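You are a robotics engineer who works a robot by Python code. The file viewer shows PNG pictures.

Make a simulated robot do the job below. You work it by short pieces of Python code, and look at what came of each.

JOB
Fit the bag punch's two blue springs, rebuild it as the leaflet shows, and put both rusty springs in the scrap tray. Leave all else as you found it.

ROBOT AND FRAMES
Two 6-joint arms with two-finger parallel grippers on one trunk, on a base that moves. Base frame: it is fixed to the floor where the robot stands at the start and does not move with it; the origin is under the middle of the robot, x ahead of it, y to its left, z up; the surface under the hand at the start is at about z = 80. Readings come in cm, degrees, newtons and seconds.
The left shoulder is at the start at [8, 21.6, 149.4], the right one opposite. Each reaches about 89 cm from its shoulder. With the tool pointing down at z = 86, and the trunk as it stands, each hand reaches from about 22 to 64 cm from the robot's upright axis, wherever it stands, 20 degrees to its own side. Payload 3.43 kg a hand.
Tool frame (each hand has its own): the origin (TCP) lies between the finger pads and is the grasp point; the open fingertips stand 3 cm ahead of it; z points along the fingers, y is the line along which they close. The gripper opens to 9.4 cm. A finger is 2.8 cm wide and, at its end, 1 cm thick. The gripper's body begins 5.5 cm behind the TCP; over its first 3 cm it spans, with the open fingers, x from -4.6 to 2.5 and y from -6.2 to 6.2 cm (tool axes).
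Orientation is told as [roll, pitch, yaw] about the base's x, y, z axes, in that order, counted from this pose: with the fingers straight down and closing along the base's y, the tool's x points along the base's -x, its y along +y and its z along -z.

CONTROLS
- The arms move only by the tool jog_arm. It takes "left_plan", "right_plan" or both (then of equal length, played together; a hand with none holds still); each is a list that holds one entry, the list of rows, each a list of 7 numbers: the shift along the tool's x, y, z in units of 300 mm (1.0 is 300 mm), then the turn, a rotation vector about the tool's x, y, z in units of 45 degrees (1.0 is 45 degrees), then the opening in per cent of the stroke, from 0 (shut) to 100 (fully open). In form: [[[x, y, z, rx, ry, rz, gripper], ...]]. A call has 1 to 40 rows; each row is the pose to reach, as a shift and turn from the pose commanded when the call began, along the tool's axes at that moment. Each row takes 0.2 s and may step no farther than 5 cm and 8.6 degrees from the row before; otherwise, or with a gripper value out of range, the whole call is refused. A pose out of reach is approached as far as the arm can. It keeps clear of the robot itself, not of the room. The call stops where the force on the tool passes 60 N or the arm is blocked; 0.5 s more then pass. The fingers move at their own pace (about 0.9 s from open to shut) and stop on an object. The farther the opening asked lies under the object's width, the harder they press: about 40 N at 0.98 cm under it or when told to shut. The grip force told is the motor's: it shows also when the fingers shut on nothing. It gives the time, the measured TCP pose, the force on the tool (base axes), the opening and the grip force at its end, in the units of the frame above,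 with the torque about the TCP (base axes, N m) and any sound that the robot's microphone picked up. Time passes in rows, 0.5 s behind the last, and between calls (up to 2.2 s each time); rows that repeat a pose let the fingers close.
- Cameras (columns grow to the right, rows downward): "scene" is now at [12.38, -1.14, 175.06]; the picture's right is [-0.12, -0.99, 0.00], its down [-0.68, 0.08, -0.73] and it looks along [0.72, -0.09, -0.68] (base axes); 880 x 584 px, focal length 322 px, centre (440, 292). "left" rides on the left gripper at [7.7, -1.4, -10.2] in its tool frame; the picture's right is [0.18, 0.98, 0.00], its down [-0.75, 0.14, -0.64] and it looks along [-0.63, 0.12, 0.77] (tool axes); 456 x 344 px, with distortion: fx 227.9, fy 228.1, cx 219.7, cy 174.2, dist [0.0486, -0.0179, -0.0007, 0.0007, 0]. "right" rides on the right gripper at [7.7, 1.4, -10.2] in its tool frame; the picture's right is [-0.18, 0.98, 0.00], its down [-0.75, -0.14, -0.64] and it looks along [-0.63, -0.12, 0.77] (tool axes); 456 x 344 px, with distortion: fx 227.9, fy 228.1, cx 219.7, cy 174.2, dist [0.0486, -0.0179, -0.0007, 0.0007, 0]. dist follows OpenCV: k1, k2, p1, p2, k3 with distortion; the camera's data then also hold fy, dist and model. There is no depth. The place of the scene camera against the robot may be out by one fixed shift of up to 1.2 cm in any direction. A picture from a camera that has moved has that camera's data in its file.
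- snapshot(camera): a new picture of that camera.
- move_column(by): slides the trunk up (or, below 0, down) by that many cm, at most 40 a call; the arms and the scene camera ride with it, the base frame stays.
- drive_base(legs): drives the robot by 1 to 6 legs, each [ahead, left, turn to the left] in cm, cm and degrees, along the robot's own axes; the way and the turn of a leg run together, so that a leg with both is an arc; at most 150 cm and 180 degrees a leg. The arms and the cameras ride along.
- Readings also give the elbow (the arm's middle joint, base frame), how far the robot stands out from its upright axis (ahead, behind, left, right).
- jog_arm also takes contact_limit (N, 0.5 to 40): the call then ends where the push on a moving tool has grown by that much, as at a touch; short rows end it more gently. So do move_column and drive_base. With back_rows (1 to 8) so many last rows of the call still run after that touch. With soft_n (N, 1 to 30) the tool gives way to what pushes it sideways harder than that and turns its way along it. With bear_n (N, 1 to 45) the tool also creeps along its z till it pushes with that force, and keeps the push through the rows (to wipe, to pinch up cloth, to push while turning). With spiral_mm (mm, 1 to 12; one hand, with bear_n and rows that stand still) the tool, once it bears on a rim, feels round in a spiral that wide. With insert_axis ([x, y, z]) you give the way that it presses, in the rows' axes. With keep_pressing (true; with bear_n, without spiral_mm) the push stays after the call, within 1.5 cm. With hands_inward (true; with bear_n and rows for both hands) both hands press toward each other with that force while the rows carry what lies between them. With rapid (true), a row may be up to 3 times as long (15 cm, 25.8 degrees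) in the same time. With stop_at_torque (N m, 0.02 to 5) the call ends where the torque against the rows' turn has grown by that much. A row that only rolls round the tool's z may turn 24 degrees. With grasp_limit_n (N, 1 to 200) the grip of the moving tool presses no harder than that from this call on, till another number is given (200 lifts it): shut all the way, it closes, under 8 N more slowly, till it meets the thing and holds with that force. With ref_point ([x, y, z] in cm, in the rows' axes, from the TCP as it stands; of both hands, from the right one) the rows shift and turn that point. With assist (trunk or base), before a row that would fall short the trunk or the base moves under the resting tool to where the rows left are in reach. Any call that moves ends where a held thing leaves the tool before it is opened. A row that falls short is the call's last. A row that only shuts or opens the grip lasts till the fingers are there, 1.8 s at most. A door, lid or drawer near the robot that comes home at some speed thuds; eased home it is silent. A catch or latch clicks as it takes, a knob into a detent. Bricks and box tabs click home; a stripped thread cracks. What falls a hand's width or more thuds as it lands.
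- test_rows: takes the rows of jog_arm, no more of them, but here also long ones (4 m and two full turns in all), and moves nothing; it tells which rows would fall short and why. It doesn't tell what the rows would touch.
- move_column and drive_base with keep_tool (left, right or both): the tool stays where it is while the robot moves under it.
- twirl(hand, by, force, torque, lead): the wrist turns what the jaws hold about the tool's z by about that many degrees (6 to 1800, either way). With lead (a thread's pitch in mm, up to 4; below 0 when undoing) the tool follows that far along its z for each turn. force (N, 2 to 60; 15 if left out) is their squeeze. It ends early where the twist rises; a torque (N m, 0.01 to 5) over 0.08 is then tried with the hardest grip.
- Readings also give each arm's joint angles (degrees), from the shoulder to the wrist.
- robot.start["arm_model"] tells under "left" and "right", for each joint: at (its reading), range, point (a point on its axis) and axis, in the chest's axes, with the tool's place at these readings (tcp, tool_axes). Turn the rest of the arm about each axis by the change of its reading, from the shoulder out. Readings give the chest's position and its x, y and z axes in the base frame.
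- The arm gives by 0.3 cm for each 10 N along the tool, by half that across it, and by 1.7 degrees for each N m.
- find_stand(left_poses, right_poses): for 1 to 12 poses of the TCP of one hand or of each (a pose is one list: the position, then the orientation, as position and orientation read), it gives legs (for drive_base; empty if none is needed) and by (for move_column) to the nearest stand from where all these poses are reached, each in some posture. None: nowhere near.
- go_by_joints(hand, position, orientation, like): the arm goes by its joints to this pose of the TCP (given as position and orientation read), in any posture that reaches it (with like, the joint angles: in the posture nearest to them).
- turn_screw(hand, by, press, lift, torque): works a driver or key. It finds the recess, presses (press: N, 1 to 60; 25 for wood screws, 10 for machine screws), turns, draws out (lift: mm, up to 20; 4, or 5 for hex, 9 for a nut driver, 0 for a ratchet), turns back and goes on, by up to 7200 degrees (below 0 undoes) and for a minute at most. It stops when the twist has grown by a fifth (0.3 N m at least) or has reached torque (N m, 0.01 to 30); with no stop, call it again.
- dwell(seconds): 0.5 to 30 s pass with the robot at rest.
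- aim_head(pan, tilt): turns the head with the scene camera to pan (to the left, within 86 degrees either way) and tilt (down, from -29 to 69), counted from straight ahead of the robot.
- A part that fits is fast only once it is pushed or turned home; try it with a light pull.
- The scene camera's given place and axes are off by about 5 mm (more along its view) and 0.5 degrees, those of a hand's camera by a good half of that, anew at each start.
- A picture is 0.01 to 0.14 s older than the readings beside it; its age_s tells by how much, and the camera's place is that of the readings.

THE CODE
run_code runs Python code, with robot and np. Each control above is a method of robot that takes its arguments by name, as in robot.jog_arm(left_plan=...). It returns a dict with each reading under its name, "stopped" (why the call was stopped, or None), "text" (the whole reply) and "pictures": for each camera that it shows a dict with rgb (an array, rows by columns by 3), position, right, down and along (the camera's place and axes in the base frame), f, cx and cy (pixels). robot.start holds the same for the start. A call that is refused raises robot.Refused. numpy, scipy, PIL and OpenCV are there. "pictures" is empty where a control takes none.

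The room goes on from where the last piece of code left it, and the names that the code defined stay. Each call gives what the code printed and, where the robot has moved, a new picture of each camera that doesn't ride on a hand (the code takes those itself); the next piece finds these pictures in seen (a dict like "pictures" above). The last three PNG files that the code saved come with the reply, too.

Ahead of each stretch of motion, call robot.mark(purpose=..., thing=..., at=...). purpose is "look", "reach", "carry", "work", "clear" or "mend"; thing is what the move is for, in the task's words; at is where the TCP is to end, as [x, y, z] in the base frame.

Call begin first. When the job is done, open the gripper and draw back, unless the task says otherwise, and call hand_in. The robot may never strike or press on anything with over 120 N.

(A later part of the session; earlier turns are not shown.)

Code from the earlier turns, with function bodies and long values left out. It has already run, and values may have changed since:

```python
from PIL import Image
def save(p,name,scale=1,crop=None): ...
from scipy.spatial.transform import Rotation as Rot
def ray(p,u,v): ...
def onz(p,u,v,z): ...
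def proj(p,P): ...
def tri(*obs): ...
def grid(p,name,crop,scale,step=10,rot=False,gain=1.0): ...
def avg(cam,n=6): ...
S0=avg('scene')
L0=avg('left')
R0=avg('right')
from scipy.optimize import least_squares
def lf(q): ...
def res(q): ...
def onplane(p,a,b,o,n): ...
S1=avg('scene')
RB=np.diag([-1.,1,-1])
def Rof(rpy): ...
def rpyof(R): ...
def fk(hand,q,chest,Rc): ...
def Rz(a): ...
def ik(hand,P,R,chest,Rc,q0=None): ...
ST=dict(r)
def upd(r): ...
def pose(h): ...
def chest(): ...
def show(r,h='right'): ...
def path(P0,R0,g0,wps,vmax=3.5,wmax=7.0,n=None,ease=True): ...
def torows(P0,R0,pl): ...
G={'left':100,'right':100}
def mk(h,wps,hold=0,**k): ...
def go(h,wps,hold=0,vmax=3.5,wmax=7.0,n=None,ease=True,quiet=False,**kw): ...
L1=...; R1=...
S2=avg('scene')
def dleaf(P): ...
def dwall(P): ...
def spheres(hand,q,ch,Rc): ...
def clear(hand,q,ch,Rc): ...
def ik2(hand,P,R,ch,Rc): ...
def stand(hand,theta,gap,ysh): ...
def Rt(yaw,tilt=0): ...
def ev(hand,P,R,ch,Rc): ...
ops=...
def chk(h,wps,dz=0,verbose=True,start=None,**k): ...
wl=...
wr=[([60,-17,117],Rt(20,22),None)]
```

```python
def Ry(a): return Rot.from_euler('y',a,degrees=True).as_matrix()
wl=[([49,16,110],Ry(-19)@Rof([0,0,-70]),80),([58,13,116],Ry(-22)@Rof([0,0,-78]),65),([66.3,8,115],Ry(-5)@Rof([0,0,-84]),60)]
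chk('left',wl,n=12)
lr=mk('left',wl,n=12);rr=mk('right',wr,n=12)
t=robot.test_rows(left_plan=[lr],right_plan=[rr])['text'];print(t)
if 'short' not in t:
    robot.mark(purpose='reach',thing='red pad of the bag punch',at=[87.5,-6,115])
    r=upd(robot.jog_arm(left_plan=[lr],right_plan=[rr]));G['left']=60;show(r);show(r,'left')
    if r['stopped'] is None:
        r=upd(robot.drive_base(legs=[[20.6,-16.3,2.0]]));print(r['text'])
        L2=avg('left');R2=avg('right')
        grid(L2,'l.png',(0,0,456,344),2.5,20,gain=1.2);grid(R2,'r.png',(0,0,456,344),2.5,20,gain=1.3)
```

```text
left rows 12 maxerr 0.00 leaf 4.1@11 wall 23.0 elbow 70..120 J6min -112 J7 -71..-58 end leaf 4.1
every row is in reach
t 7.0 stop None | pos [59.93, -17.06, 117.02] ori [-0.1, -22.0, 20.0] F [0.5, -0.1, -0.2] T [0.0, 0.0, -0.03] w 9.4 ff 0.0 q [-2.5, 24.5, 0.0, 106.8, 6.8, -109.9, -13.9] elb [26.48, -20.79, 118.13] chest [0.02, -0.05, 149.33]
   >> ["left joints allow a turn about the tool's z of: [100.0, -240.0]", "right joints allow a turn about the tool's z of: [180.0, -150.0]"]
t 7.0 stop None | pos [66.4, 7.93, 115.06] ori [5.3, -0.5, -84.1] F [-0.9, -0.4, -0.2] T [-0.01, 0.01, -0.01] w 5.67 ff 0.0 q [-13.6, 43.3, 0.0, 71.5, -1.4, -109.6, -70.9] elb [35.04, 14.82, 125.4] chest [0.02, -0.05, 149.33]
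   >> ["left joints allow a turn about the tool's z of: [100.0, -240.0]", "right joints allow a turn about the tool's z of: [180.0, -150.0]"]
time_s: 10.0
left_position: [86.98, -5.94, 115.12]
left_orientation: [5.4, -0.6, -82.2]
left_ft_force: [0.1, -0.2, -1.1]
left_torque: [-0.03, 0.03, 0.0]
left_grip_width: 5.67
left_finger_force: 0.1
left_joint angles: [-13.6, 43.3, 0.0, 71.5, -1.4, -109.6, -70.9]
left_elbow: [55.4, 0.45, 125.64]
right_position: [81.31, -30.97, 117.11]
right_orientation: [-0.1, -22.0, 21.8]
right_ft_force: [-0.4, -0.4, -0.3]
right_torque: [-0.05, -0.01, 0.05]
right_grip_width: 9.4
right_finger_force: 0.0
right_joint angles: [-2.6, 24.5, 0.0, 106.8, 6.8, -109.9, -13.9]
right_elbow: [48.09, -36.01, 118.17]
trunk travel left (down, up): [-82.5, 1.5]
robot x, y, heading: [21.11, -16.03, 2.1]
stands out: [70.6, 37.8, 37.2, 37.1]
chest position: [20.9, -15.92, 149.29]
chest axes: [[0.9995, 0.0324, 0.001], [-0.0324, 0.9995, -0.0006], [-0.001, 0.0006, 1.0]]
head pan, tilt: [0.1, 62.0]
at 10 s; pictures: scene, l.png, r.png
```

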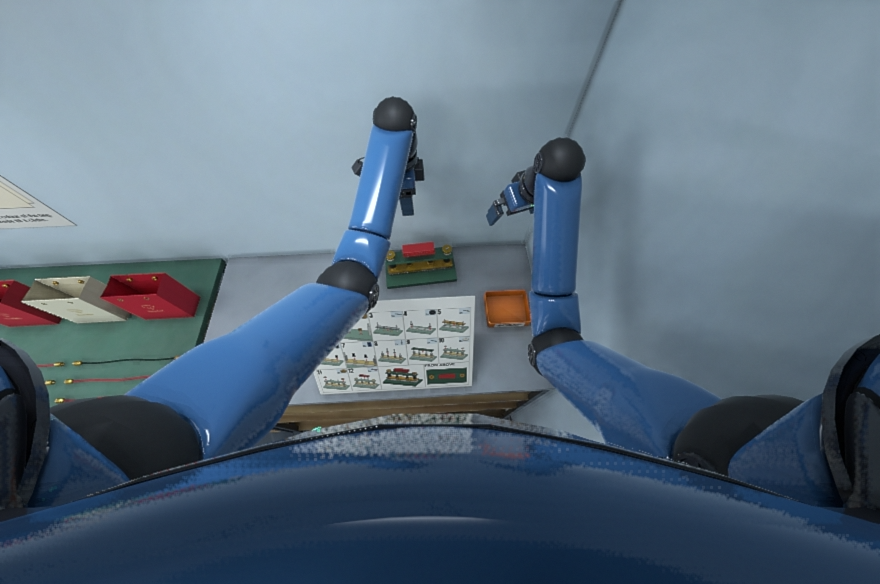

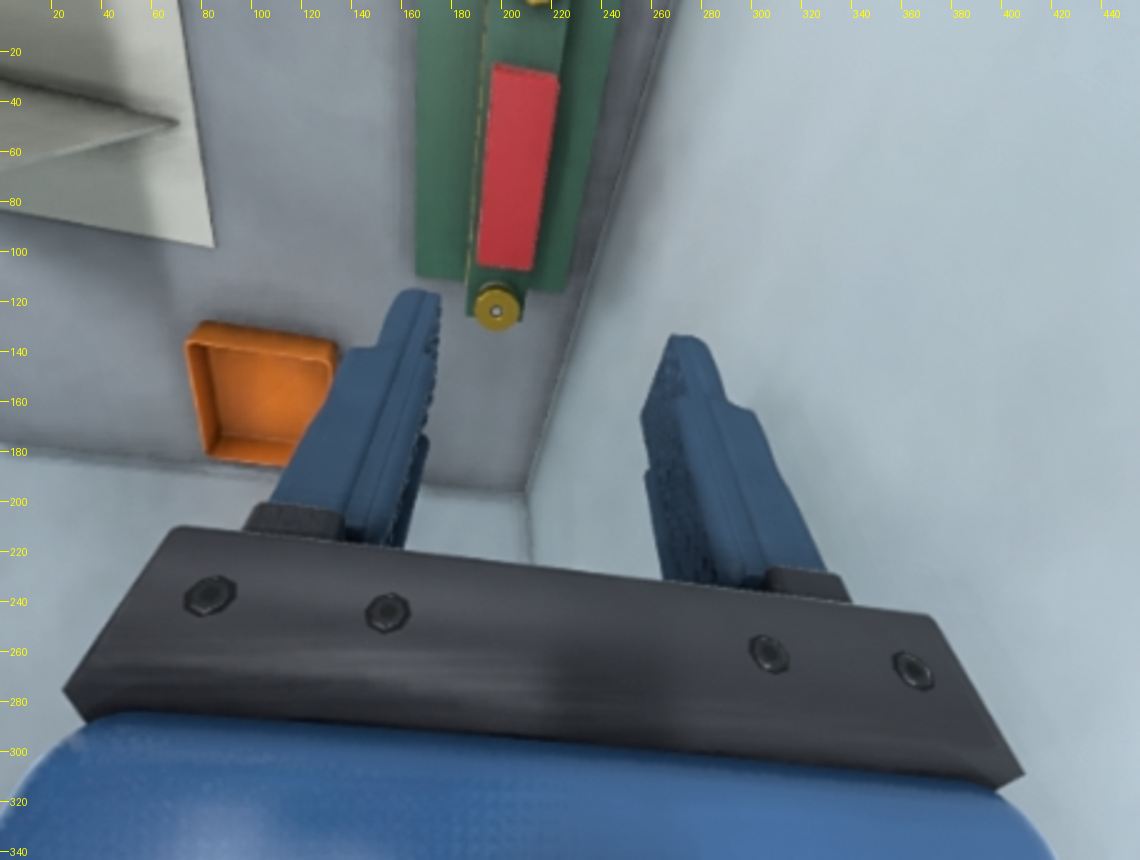

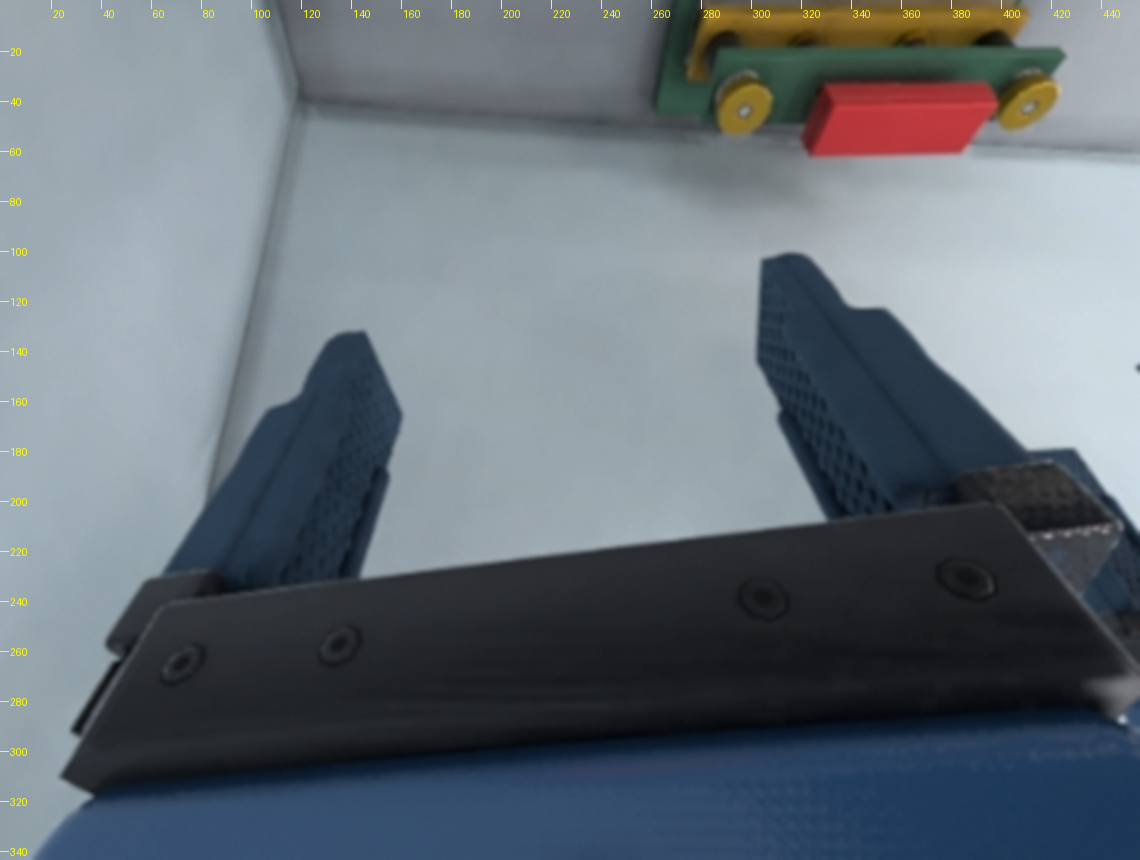

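```python
S3=avg('scene')
grid(L2,'l.png',(150,0,270,140),8,10,gain=1.2);grid(R2,'r.png',(255,0,435,75),8,10,gain=1.4);grid(S3,'s.png',(370,230,480,305),10,10,gain=1.4)
```

```text
at 10 s; pictures: l.png, r.png, s.png
```

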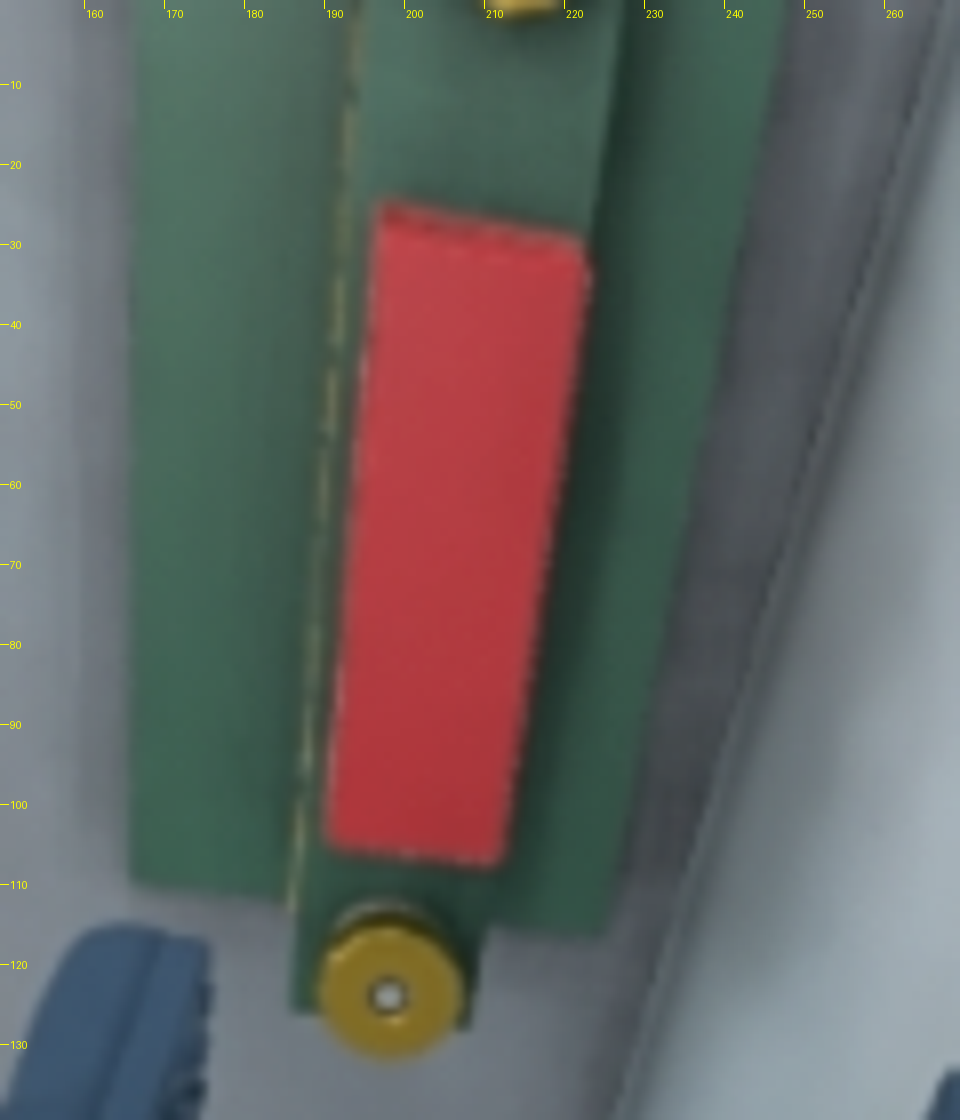

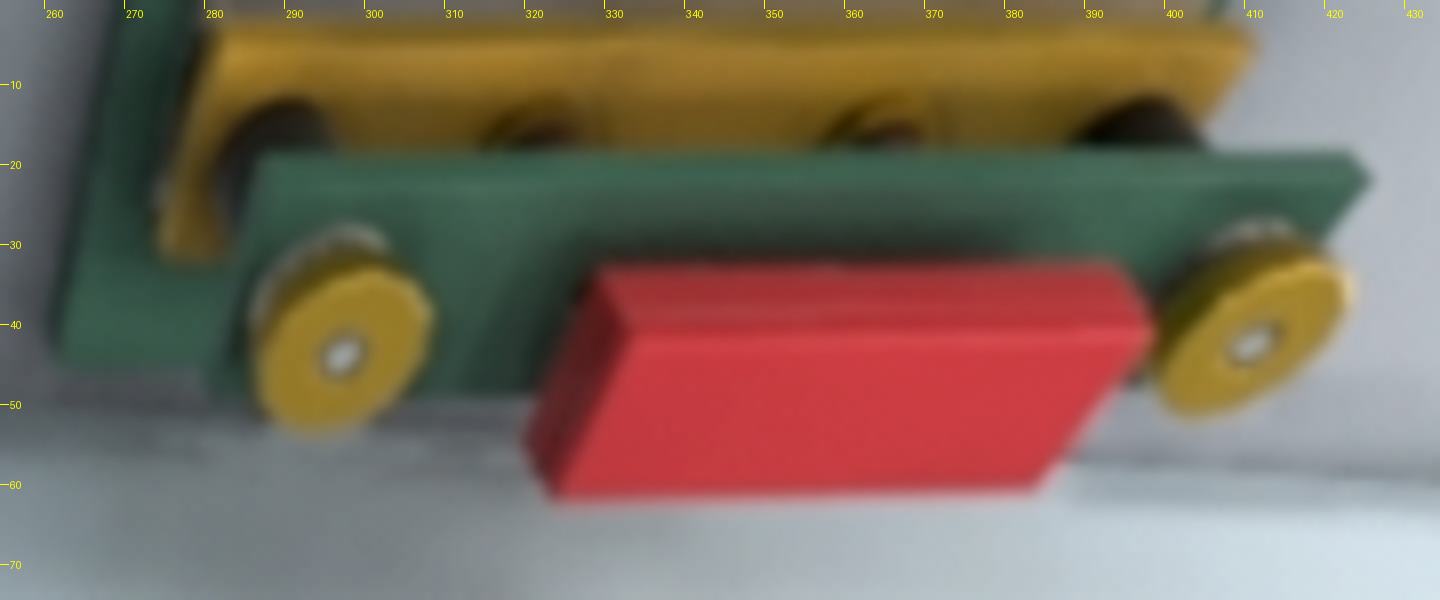

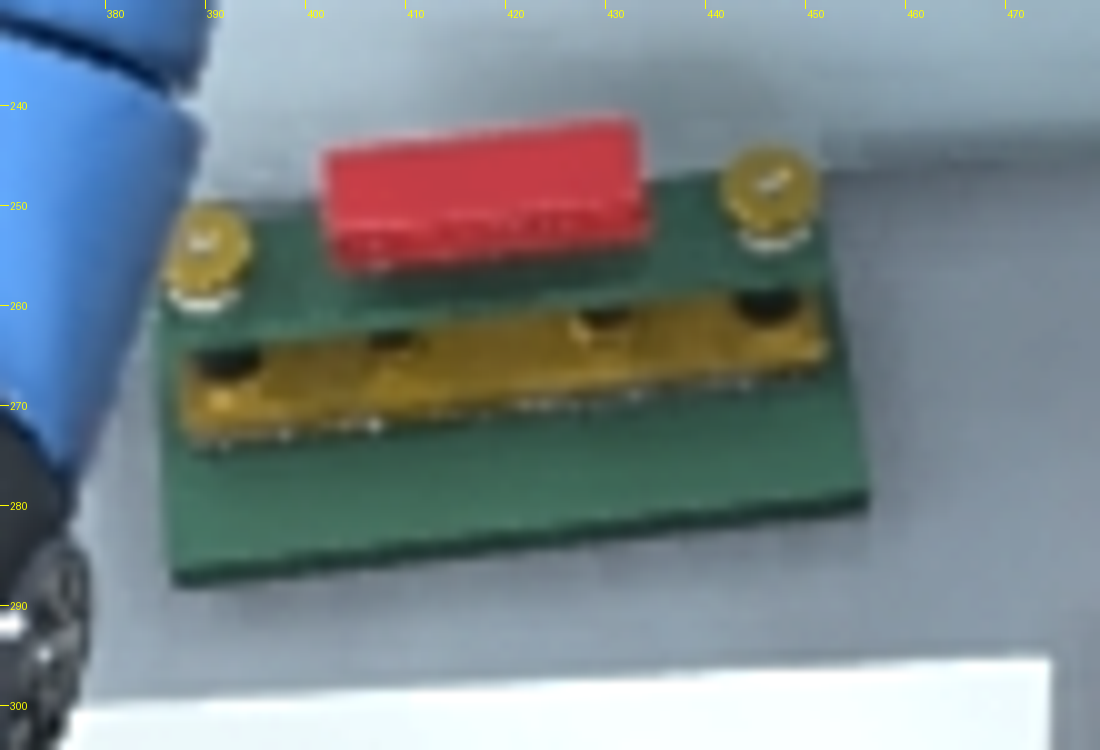

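```python
OBS=[]
def add(p,cam,**pts):
    for k,(u,v) in pts.items(): OBS.append((p,cam,k,u,v))
CAL={c:np.zeros(6) for c in('scene','left','right')}
def cal(p,cam,c=None):
    c=CAL[cam] if c is None else c
    A=np.array([p['right'],p['down'],p['along']]).T
    U,_,Vt=np.linalg.svd(A);A=U@Vt
    q=dict(p);q['position']=np.array(p['position'])+A@c[:3];B=A@Rot.from_rotvec(np.radians(c[3:])).as_matrix()
    q['right'],q['down'],q['along']=B.T;return q
PT={};EXTRA=[]
def bundle(verbose=True,names_show=None):
    names=sorted({o[2] for o in OBS if sum(1 for x in OBS if x[2]==o[2])>1})
    x0=[CAL[c] for c in CAL]+[PT[n] if n in PT else tri(*[(o[0],o[3],o[4]) for o in OBS if o[2]==n])[0] for n in names]
    ob=[o for o in OBS if o[2] in names]
    def e(x):
        cs={c:x[6*i:6*i+6] for i,c in enumerate(CAL)};P={n:x[18+3*i:21+3*i] for i,n in enumerate(names)};cache={};out=[]
        for p,cam,k,u,v in ob:
            if id(p) not in cache: cache[id(p)]=cal(p,cam,cs[cam])
            out+=list((proj(cache[id(p)],P[k])[0]-(u,v))/0.6)
        for c in CAL: out+=list(cs[c]/(np.array([.7,.7,.9,.5,.5,.5]) if c=='scene' else np.array([.25,.25,.3,.3,.3,.3])))
        for f in EXTRA: out+=list(f(P,cs))
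        return np.array(out)
    f=least_squares(e,np.concatenate(x0),loss='soft_l1',f_scale=2)
    for i,c in enumerate(CAL): CAL[c]=f.x[6*i:6*i+6]
    for i,n in enumerate(names): PT[n]=f.x[18+3*i:21+3*i]
    if verbose:
        print(CAL)
        for n in names:
            if names_show is None or n in names_show: print(n,PT[n],[(o[1][0],*(f.fun[2*i:2*i+2]*.6).round(1).tolist()) for i,o in enumerate(ob) if o[2]==n])
add(L2,'left',postR=(198.0,123.9),pFL=(196.3,28.0),pBL=(223.6,32.5),pFR=(190.0,105.4),pBR=(212.3,108.0),bFR=(165.5,110),bBR=(225.3,116.8),leafTR=(85,98),trayBL=(134,138),trayFL=(74,136))
add(R2,'right',postR=(297.3,44.1),postL=(411,42.4),pFR=(333.8,41.4),pFL=(399.1,40.5),pBR=(323.4,62.4),pBL=(383.8,60.9),pbFL=(393.8,32.4),tFL=(426.1,22),tbFL=(423.1,18.4),bBR=(261,45))
add(S3,'scene',postL=(389.8,253.8),postR=(446.5,247.8),pBL=(401.7,244.6),pBR=(433.2,241.2),bFL=(386.7,286.6),bFR=(456.4,278.8),leafTR=(474.7,295),pbFL=(402.8,257))
add(R1,'right',postR=(276.0,122.1),postL=(371.8,108.0),bFR=(255.3,67.4),bFL=(380.4,47),pFL=(355.8,113.3),pBR=(298.5,132.3),pbFL=(353,105.3),tFL=(381.2,91.3),tbFL=(379.3,88.6),leafTR=(309.5,28.3),trayBL=(212,45))
add(S1,'scene',postR=(486.5,197.5),postL=(435.5,203.5))
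add(S0,'scene',leafTR=(494.5,336.6))
add(R0,'right',trayBL=(233,199))
bundle()
d=PT['postL']-PT['postR'];print(np.linalg.norm(d),np.degrees(np.arctan2(-d[0],d[1])))
```

```text
{'scene': array([-0.32,  0.94, -1.48, -0.12,  0.23,  0.95]), 'left': array([-0.28,  0.08, -0.61, -0.14, -0.3 , -0.46]), 'right': array([-0.16, -0.01,  0.21,  0.09,  0.2 ,  0.04])}
bBR [ 94.55 -17.9   82.75] [('l', -0.2, -0.2), ('r', -0.1, 0.2)]
bFL [79.76  3.17 81.87] [('s', 0.0, -0.1), ('r', -0.0, -0.1)]
bFR [ 82.74 -19.82  82.77] [('l', -0.0, -0.3), ('s', 1.4, -0.7), ('r', 0.3, -0.2)]
leafTR [ 71.6  -16.62  92.18] [('l', -1.2, -0.0), ('s', -26.4, 0.0), ('r', -4.3, 0.9), ('s', -28.1, 11.1)]
pBL [87.75 -2.61 93.64] [('l', -0.1, -0.2), ('r', -0.0, 0.3), ('s', 0.7, 0.3)]
pBR [ 89.18 -11.96  93.82] [('l', -0.4, -0.6), ('r', -0.3, 0.1), ('s', 0.2, -0.1), ('r', -0.0, 0.4)]
pFL [84.61 -3.21 93.73] [('l', 0.6, 0.5), ('r', 0.3, -0.1), ('r', 0.2, -0.5)]
pFR [ 86.04 -12.52  93.93] [('l', 0.0, 0.0), ('r', 0.0, -0.0)]
pbFL [84.81 -2.79 91.48] [('r', 0.0, 0.3), ('s', 0.3, -0.0), ('r', 0.1, -0.3)]
postL [85.64  1.18 91.5 ] [('r', 0.0, 0.2), ('s', 0.5, 0.7), ('r', 0.0, 0.0), ('s', -0.4, -0.2)]
postR [ 88.26 -16.18  91.79] [('l', 0.2, -0.2), ('r', 0.1, -0.5), ('s', 0.6, -0.1), ('r', -0.0, 0.0), ('s', -0.3, -1.4)]
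tFL [83.44  2.34 89.74] [('r', -0.2, -0.2), ('r', 0.3, 0.3)]
tbFL [83.41  2.27 88.94] [('r', -0.0, -0.0), ('r', 0.0, 0.0)]
trayBL [ 77.9  -28.15  83.67] [('l', 0.9, 3.1), ('r', 0.5, -1.2), ('r', 0.3, 0.1)]
17.559961534023742 8.578346096770346
at 10 s; pictures: none, as the robot has not moved
```

```python
OBS[:]=[o for o in OBS if not(o[0] is L2 and o[2] in('leafTR','trayBL'))];PT.pop('leafTR')
def flat(P,cs):
    return [(P['postL'][2]-P['postR'][2])/.05,(P['pBL'][2]-P['pBR'][2])/.05,(P['pFL'][2]-P['pFR'][2])/.05,(P['pFL'][2]-P['pBL'][2])/.05,(P['bFL'][2]-P['bFR'][2])/.05,(P['bBR'][2]-P['bFR'][2])/.05]
EXTRA.append(flat)
bundle()
d=PT['postL']-PT['postR'];print(np.linalg.norm(d),np.degrees(np.arctan2(-d[0],d[1])))
print('pad centre',np.mean([PT[k] for k in('pFL','pFR','pBL','pBR')],0),'post mid',(PT['postL']+PT['postR'])/2)
print('foot',onz(cal(L2,'left'),85,98,80.5))
```

```text
{'scene': array([-0.22,  0.73, -0.3 ,  0.08,  0.36, -0.01]), 'left': array([-0.26, -0.05,  0.02, -0.03, -0.  , -0.21]), 'right': array([-0.06,  0.06,  0.24, -0.17,  0.09, -0.  ])}
bBR [ 94.89 -17.78  82.69] [('l', 0.1, -0.0), ('r', -0.0, -0.1)]
bFL [79.65  2.58 82.69] [('s', -0.1, -0.1), ('r', -0.1, -0.1)]
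bFR [ 83.2  -19.73  82.69] [('l', 0.1, 0.2), ('s', 0.4, 0.2), ('r', 0.4, 0.0)]
leafTR [ 64.65 -22.63 106.95] [('s', -0.2, 0.3), ('r', -0.0, -0.0), ('s', -0.1, -0.6)]
pBL [87.94 -2.67 93.88] [('l', -0.4, -0.2), ('r', -0.1, 0.5), ('s', 0.1, -0.0)]
pBR [ 89.45 -11.88  93.89] [('l', -0.3, -0.1), ('r', -0.4, 0.2), ('s', -0.4, 0.2), ('r', 0.2, 0.1)]
pFL [84.86 -3.23 93.89] [('l', 0.0, 0.1), ('r', -0.0, 0.2), ('r', 0.2, -0.3)]
pFR [ 86.33 -12.39  93.9 ] [('l', 0.0, -0.1), ('r', -0.1, -0.1)]
pbFL [84.92 -3.   91.83] [('r', 0.1, 0.0), ('s', -0.1, -0.1), ('r', -0.2, -0.1)]
postL [85.8   1.05 91.77] [('r', 0.1, 0.1), ('s', -0.2, 0.4), ('r', -0.0, 0.1), ('s', 0.3, -0.3)]
postR [ 88.6  -16.05  91.78] [('l', 0.5, 0.2), ('r', -0.1, -0.2), ('s', -0.1, 0.5), ('r', 0.3, -0.3), ('s', 0.2, -0.4)]
tFL [83.66  2.29 89.92] [('r', -0.2, -0.3), ('r', 0.3, 0.3)]
tbFL [83.64  2.22 89.13] [('r', -0.0, -0.0), ('r', 0.0, 0.0)]
trayBL [ 78.58 -28.24  83.37] [('r', -0.2, -0.0), ('r', 0.2, 0.0)]
17.33303238279373 9.293308724474876
pad centre [87.14 -7.54 93.89] post mid [87.2  -7.5  91.78]
foot [ 68.51 -22.71  80.5 ]
at 10 s; pictures: none, as the robot has not moved
```

```python
ch,Rc=chest()
for zs in(143,138.5):
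    print('left',zs,'   y=',list(range(10,50,6)))
    for x in(76,79,82,85):
        print(x,[ev('left',(x,y,84.5),Rt(9),np.r_[ch[:2],zs],Rc) for y in range(10,50,6)])
print('right')
for x in(58,62,83,86,89): print(x,[ev('right',(x,y,84.5),Rt(9),np.r_[ch[:2],138.5],Rc) for y in(-25,-28,-31,-34,-37)])
ops=[('left','nutL',85.8,1.05,[92.8,94,98],Rt(9)),('right','nutR',88.6,-16.05,[92.8,94,98],Rt(9)),('left','pad',87.2,-7.5,[92.2,95.3,100],Rt(-81)),
('left','sprA0',86.7,-4.3,[89,92,98],Rt(9)),('left','sprB0',87.7,-10.7,[89,92,98],Rt(9)),('right','pA0',86.7,-4.3,[94,97,101],Rt(9,0)),('right','pA10',86.7,-4.3,[94,97,101],Rt(9,10)),('right','pB0',87.7,-10.7,[94,97,101],Rt(9,0)),('left','scrap',76,-31.5,[86,88,92],Rt(-35,0))]
for h,nm,x,y,zz,R in ops:
    print('%5s %7s'%(h,nm),' | '.join(' '.join(ev(h,(x,y,z),R,np.r_[ch[:2],zs],Rc) for z in zz) for zs in(136,138.5,141,143)))
```

```text
left 143    y= [10, 16, 22, 28, 34, 40, 46]
76 ['-2.9/ 65', '-3.3/ 62', '-3.6/ 57', '-1.4/ 48', ' 3.0/ 33', '    x   ', '    x   ']
79 ['-3.3/ 55', '-3.5/ 52', '-2.3/ 46', '-0.0/ 33', '    x   ', '    x   ', '    x   ']
82 ['-1.7/ 42', '-0.7/ 38', ' 1.3/ 27', '    x   ', '    x   ', '    x   ', '    x   ']
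85 ['    x   ', '    x   ', '    x   ', '    x   ', '    x   ', '    x   ', '    x   ']
left 138.5    y= [10, 16, 22, 28, 34, 40, 46]
76 ['-3.3/ 74', '-2.9/ 72', '-3.3/ 67', '-1.8/ 60', ' 1.7/ 49', ' 5.9/ 29', '    x   ']
79 ['-2.9/ 66', '-3.2/ 63', '-3.6/ 58', '-2.3/ 50', ' 1.6/ 35', '    x   ', '    x   ']
82 ['-3.1/ 56', '-3.4/ 52', '-3.6/ 46', '-1.1/ 34', '    x   ', '    x   ', '    x   ']
85 ['-2.5/ 42', '-1.4/ 37', ' 1.1/ 26', '    x   ', '    x   ', '    x   ', '    x   ']
right
58 ['-2.2/109', '-0.9/110', ' 1.5/111', ' 4.5/112', ' 7.4/112']
62 ['-1.9/103', ' 0.9/104', ' 2.4/105', ' 5.0/106', ' 7.9/106']
83 [' 2.8/ 52', ' 4.8/ 55', ' 6.8/ 56', ' 8.7/ 57', '10.6/ 58']
86 [' 3.3/ 37', ' 5.1/ 41', ' 7.0/ 43', ' 8.8/ 44', '10.7/ 45']
89 ['    x   ', '    x   ', '    x   ', '10.3/ 17', '11.9/ 20']
 left    nutL -1.9/ 62 -1.5/ 63 -0.0/ 68 | -0.2/ 58  0.1/ 60  1.5/ 65 |  1.5/ 53  1.8/ 55  3.1/ 62 |  2.9/ 48  3.2/ 51  4.4/ 59
right    nutR  3.0/ 38  3.2/ 40  4.2/ 48 |  5.3/ 30  5.2/ 34  5.9/ 44 |     x     8.1/ 23  7.7/ 38 |     x        x     9.5/ 32
 left     pad  0.2/ 49  1.0/ 54  2.6/ 60 |  2.2/ 44  2.8/ 50  4.3/ 57 |  4.3/ 37  4.7/ 45  5.9/ 54 |  6.5/ 28  6.2/ 40  7.3/ 51
 left   sprA0 -1.6/ 48 -0.9/ 54  1.0/ 62 |  0.5/ 42  0.9/ 49  2.6/ 59 |  2.9/ 33  2.9/ 43  4.3/ 56 |  5.9/ 20  4.6/ 37  5.7/ 52
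 left   sprB0  1.6/ 33  1.7/ 42  3.1/ 52 |  5.1/ 19  3.9/ 35  4.8/ 49 |     x     6.8/ 23  6.7/ 44 |     x        x     8.2/ 39
right     pA0     x        x     9.5/ 30 |     x        x    11.7/ 23 |     x        x        x    |     x        x        x   
right    pA10  2.2/ 40  3.1/ 46  4.7/ 52 |  4.3/ 34  4.8/ 41  6.2/ 48 |  7.3/ 22  6.8/ 35  7.7/ 44 |     x     8.9/ 28  9.2/ 40
right     pB0  4.8/ 31  5.2/ 39  6.3/ 45 |  7.9/ 19  7.2/ 33  8.0/ 42 |     x     9.9/ 23  9.9/ 37 |     x        x    11.5/ 31
 left   scrap -2.1/ 31 -1.5/ 38  0.2/ 48 |     x     0.1/ 28  1.5/ 42 |     x        x     3.0/ 35 |     x        x     4.5/ 25
at 10 s; pictures: none, as the robot has not moved
```

```python
YAW=9.3
robot.mark(purpose='reach',thing='red pad',at=[87.17,-7.52,95.3])
r=upd(robot.move_column(by=-6.3));show(r,'left')
wl=[([87.17,-7.52,99],Rt(YAW-90),55)];wr=[([85,-30,101],Rt(60,8),55)]
chk('left',wl,n=8);chk('right',wr,n=8)
lr=mk('left',wl,n=8);rr=mk('right',wr,n=8)
r=upd(robot.jog_arm(left_plan=[lr],right_plan=[rr]));G['left']=55;G['right']=55;show(r,'left');show(r)
L3=avg('left');R3=avg('right')
grid(L3,'l.png',(0,0,456,344),2.5,20,gain=1.2);grid(R3,'r.png',(0,0,456,344),2.5,20,gain=1.3)
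```

```text
t 11.3 stop None | pos [87.02, -5.95, 108.84] ori [5.2, -0.5, -82.2] F [0.0, 0.3, 0.1] T [-0.03, 0.0, 0.0] w 5.67 ff 0.1 q [-13.6, 43.3, 0.0, 71.5, -1.4, -109.6, -71.0] elb [55.35, 0.47, 119.47] chest [21.2, -16.15, 143.05]
left rows 8 maxerr 0.00 leaf 6.7@7 wall 3.5 elbow 50..70 J6min -108 J7 -70..-68 end leaf 6.7
right rows 8 maxerr 0.00 leaf 9.9@7 wall 6.8 elbow 76..104 J6min -109 J7 -52..-16 end leaf 9.9
t 14.2 stop None | pos [87.14, -7.59, 98.94] ori [0.3, 0.1, -80.8] F [0.4, -0.8, 0.3] T [0.03, 0.0, -0.01] w 5.18 ff 0.1 q [-14.7, 44.9, 0.0, 50.8, -0.1, -95.3, -67.9] elb [55.75, -0.29, 120.06] chest [21.23, -16.16, 143.05]
   >> ["left joints allow a turn about the tool's z of: [100.0, -240.0]", "right joints allow a turn about the tool's z of: [220.0, -120.0]"]
t 14.2 stop None | pos [84.95, -29.92, 100.89] ori [-0.2, -8.1, 59.9] F [0.4, 0.1, 0.3] T [0.01, -0.01, 0.04] w 5.2 ff 0.1 q [-3.3, 32.6, 0.0, 76.1, 6.7, -103.8, -52.9] elb [52.52, -35.36, 114.65] chest [21.23, -16.16, 143.05]
   >> ["left joints allow a turn about the tool's z of: [100.0, -240.0]", "right joints allow a turn about the tool's z of: [220.0, -120.0]"]
at 14 s; pictures: scene, l.png, r.png
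```

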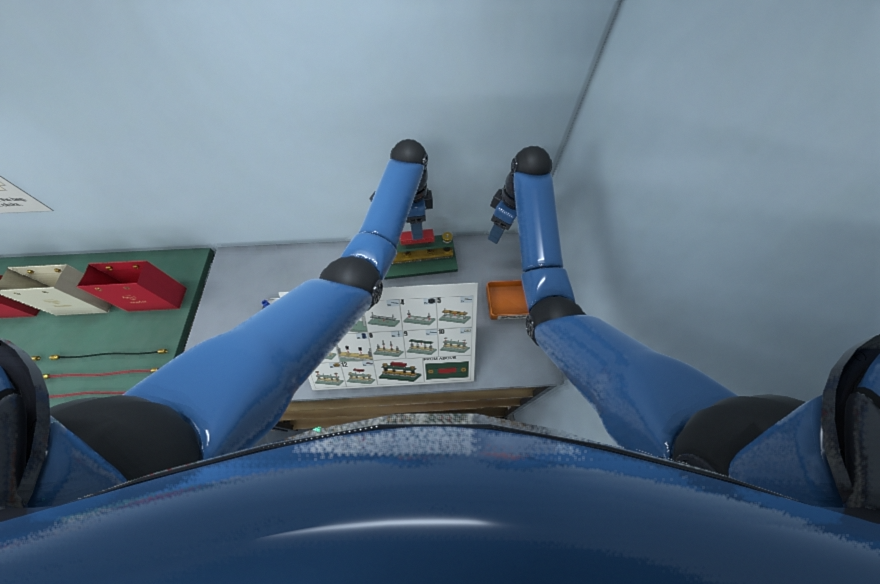

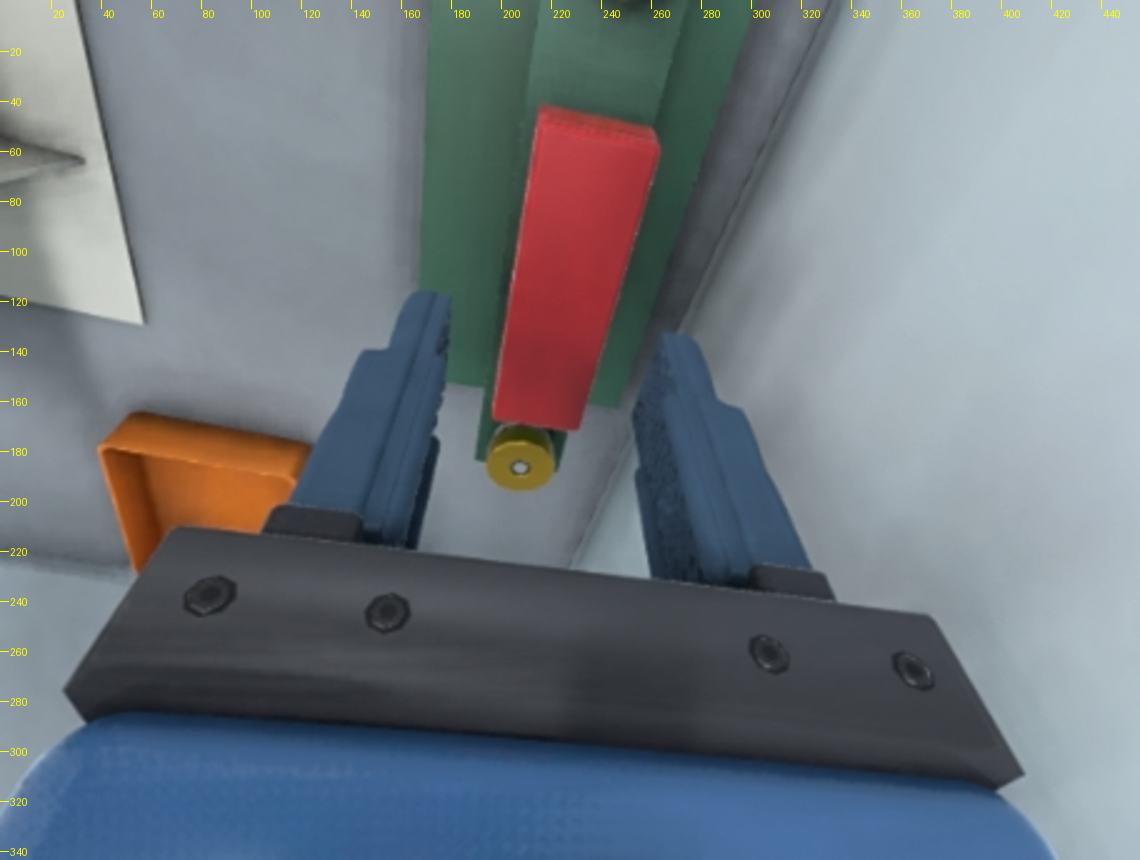

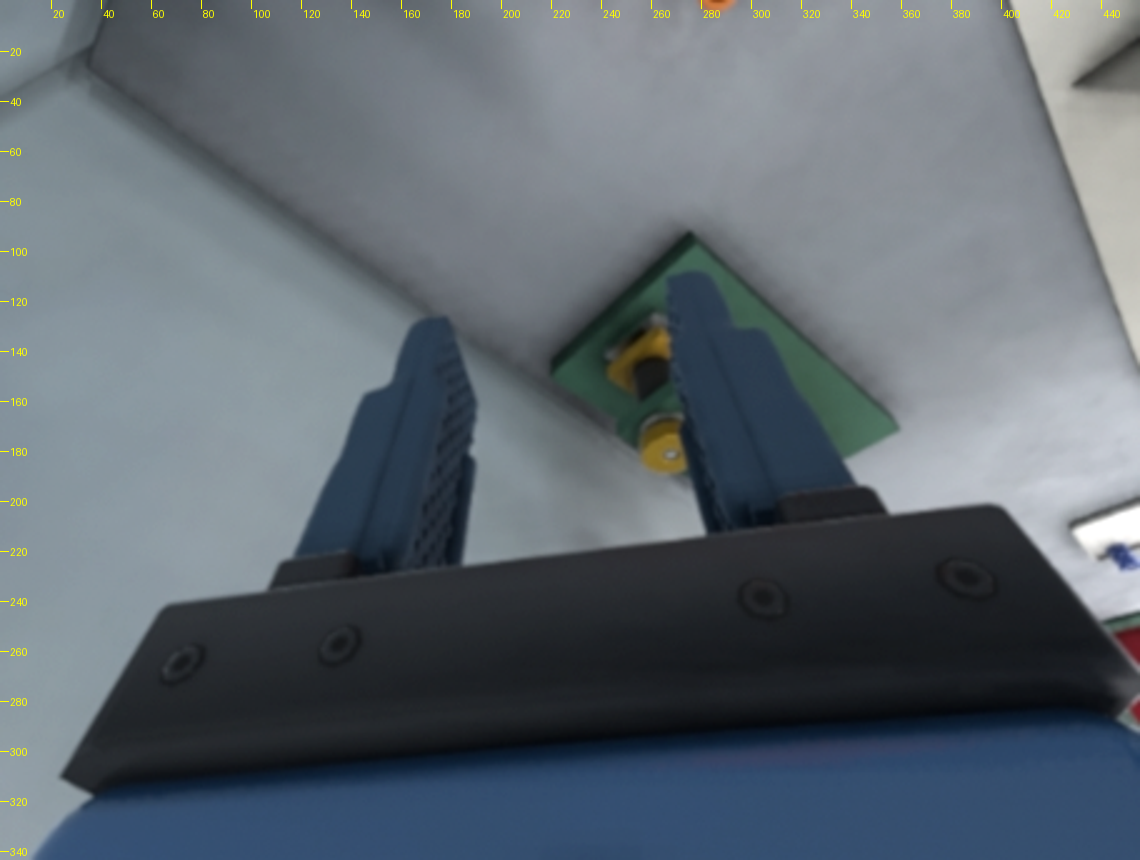

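```python
grid(L3,'l.png',(145,30,305,210),6,10,gain=1.2);grid(R3,'r.png',(205,80,375,200),7,10,gain=1.4)
P,R=pose('left');pc=cal(L3,'left')
for y in(-2.59,2.59):
    print([proj(pc,P+R@np.array([x,y,z]))[0].round(1).tolist() for x,z in((1.4,3),(0,3),(-1.4,3),(1.4,0),(-1.4,0))])
for k in('pFL','pBL','pFR','pBR','postR','bFR','bBR'): print(k,proj(pc,PT[k]),proj(cal(R3,'right'),PT[k]))
```

```text
[[186.5, 111.9], [184.5, 132.1], [182.7, 149.9], [179.8, 137.8], [176.2, 178.7]]
[[268.4, 126.4], [261.6, 144.9], [255.6, 161.3], [277.3, 153.7], [261.4, 190.8]]
pFL [[212.69  47.41]] [[341.84 225.97]]
pBL [[264.5   57.17]] [[321.93 234.2 ]]
pFR [[194.33 169.44]] [[303.06 202.36]]
pBR [[230.69 174.59]] [[282.27 213.14]]
postR [[207.4  188.32]] [[268.28 182.72]]
bFR [[164.59 151.59]] [[277.97  97.46]]
bBR [[247.49 163.89]] [[219.22 150.63]]
at 14 s; pictures: l.png, r.png
```

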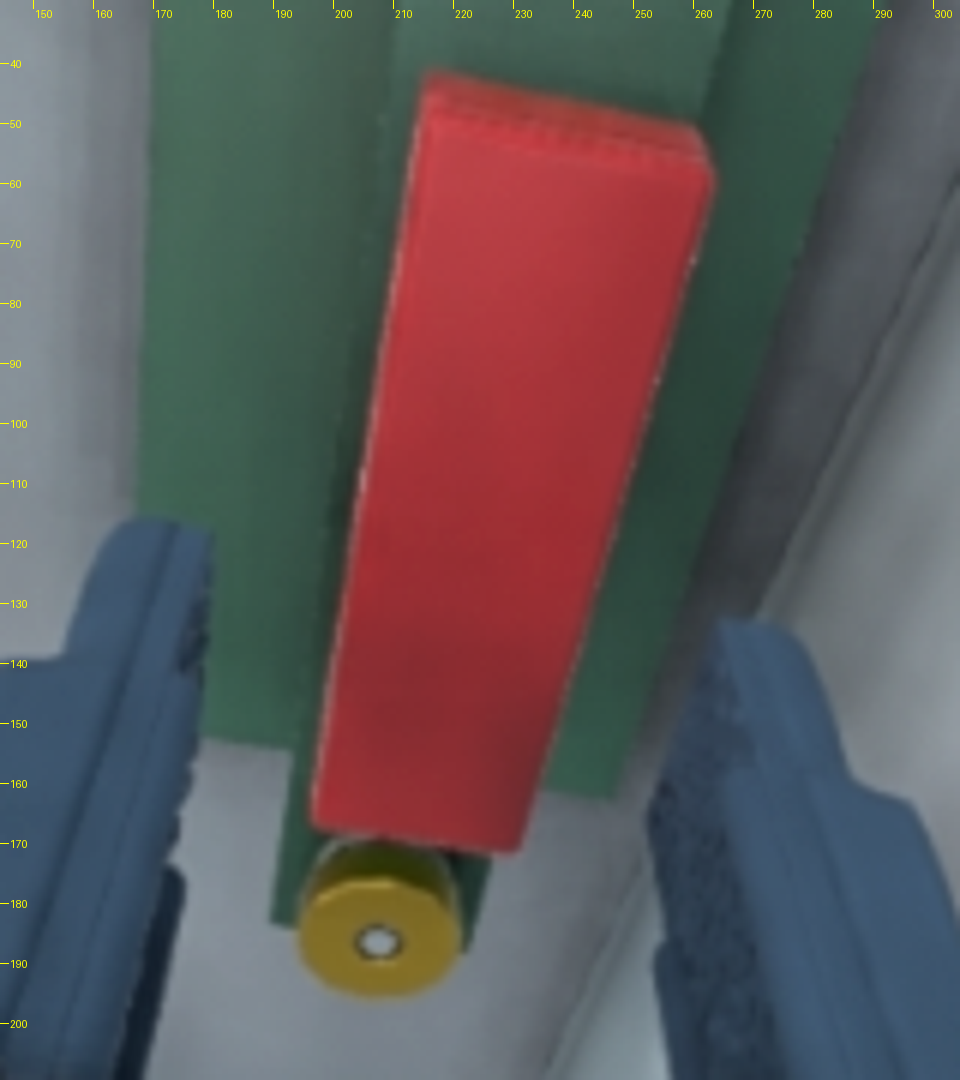

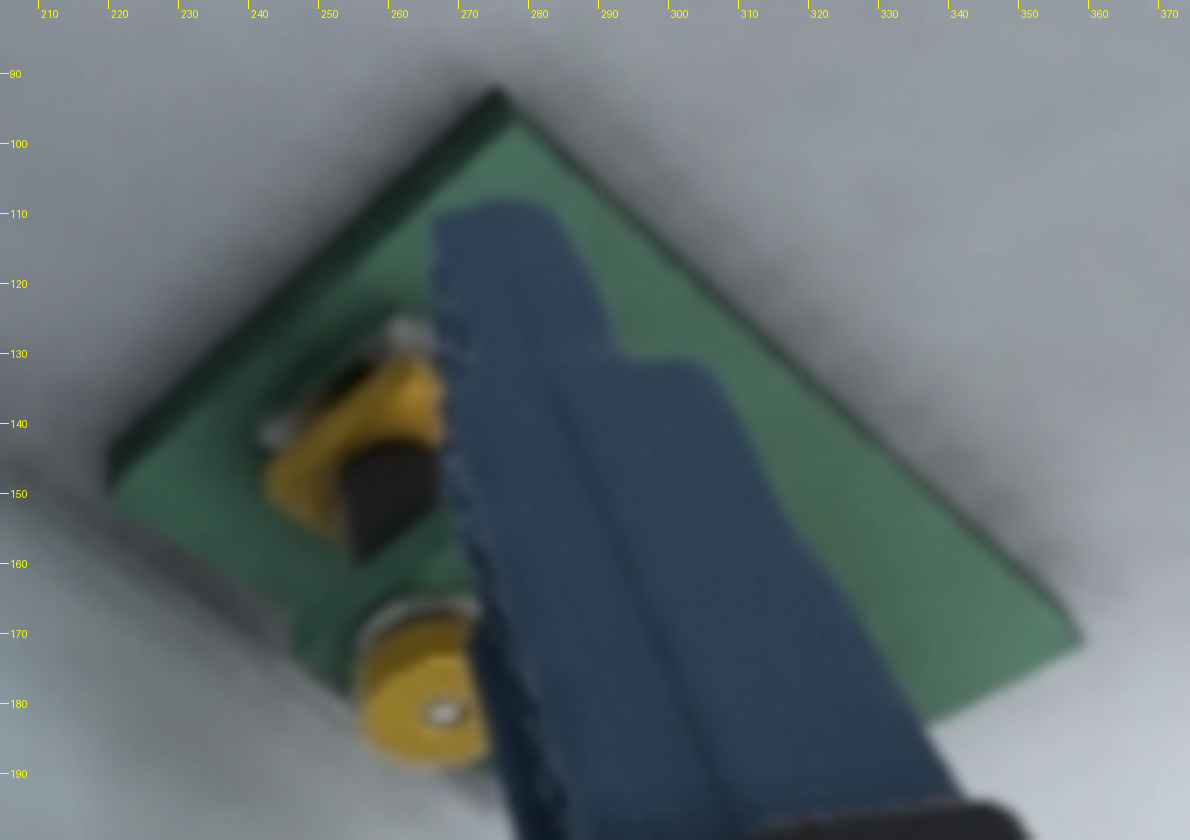

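```python
def tiles(items,name,sc=6,half=(32,42),gain=1.8,cols=4):
    ims=[]
    for p,(u,v) in items:
        u=int(u);v=int(v);grid(p,'_t.png',(u-half[0],v-half[1],u+half[0],v+half[1]),sc,10,gain=gain);ims.append(Image.open('_t.png').copy())
    w,h=ims[0].size;rows=(len(ims)+cols-1)//cols;out=Image.new('RGB',(w*min(cols,len(ims)),h*rows))
    for i,im in enumerate(ims): out.paste(im,((i%cols)*w,(i//cols)*h))
    import os;os.remove('_t.png');out.save(name)
tiles([(L1,(135,135)),(L1,(295,160)),(L3,(172,140)),(L3,(265,155)),(R2,(145,155)),(R2,(312,128)),(R3,(180,150)),(R3,(272,135))],'l.png')
```

```text
at 14 s; pictures: l.png
```

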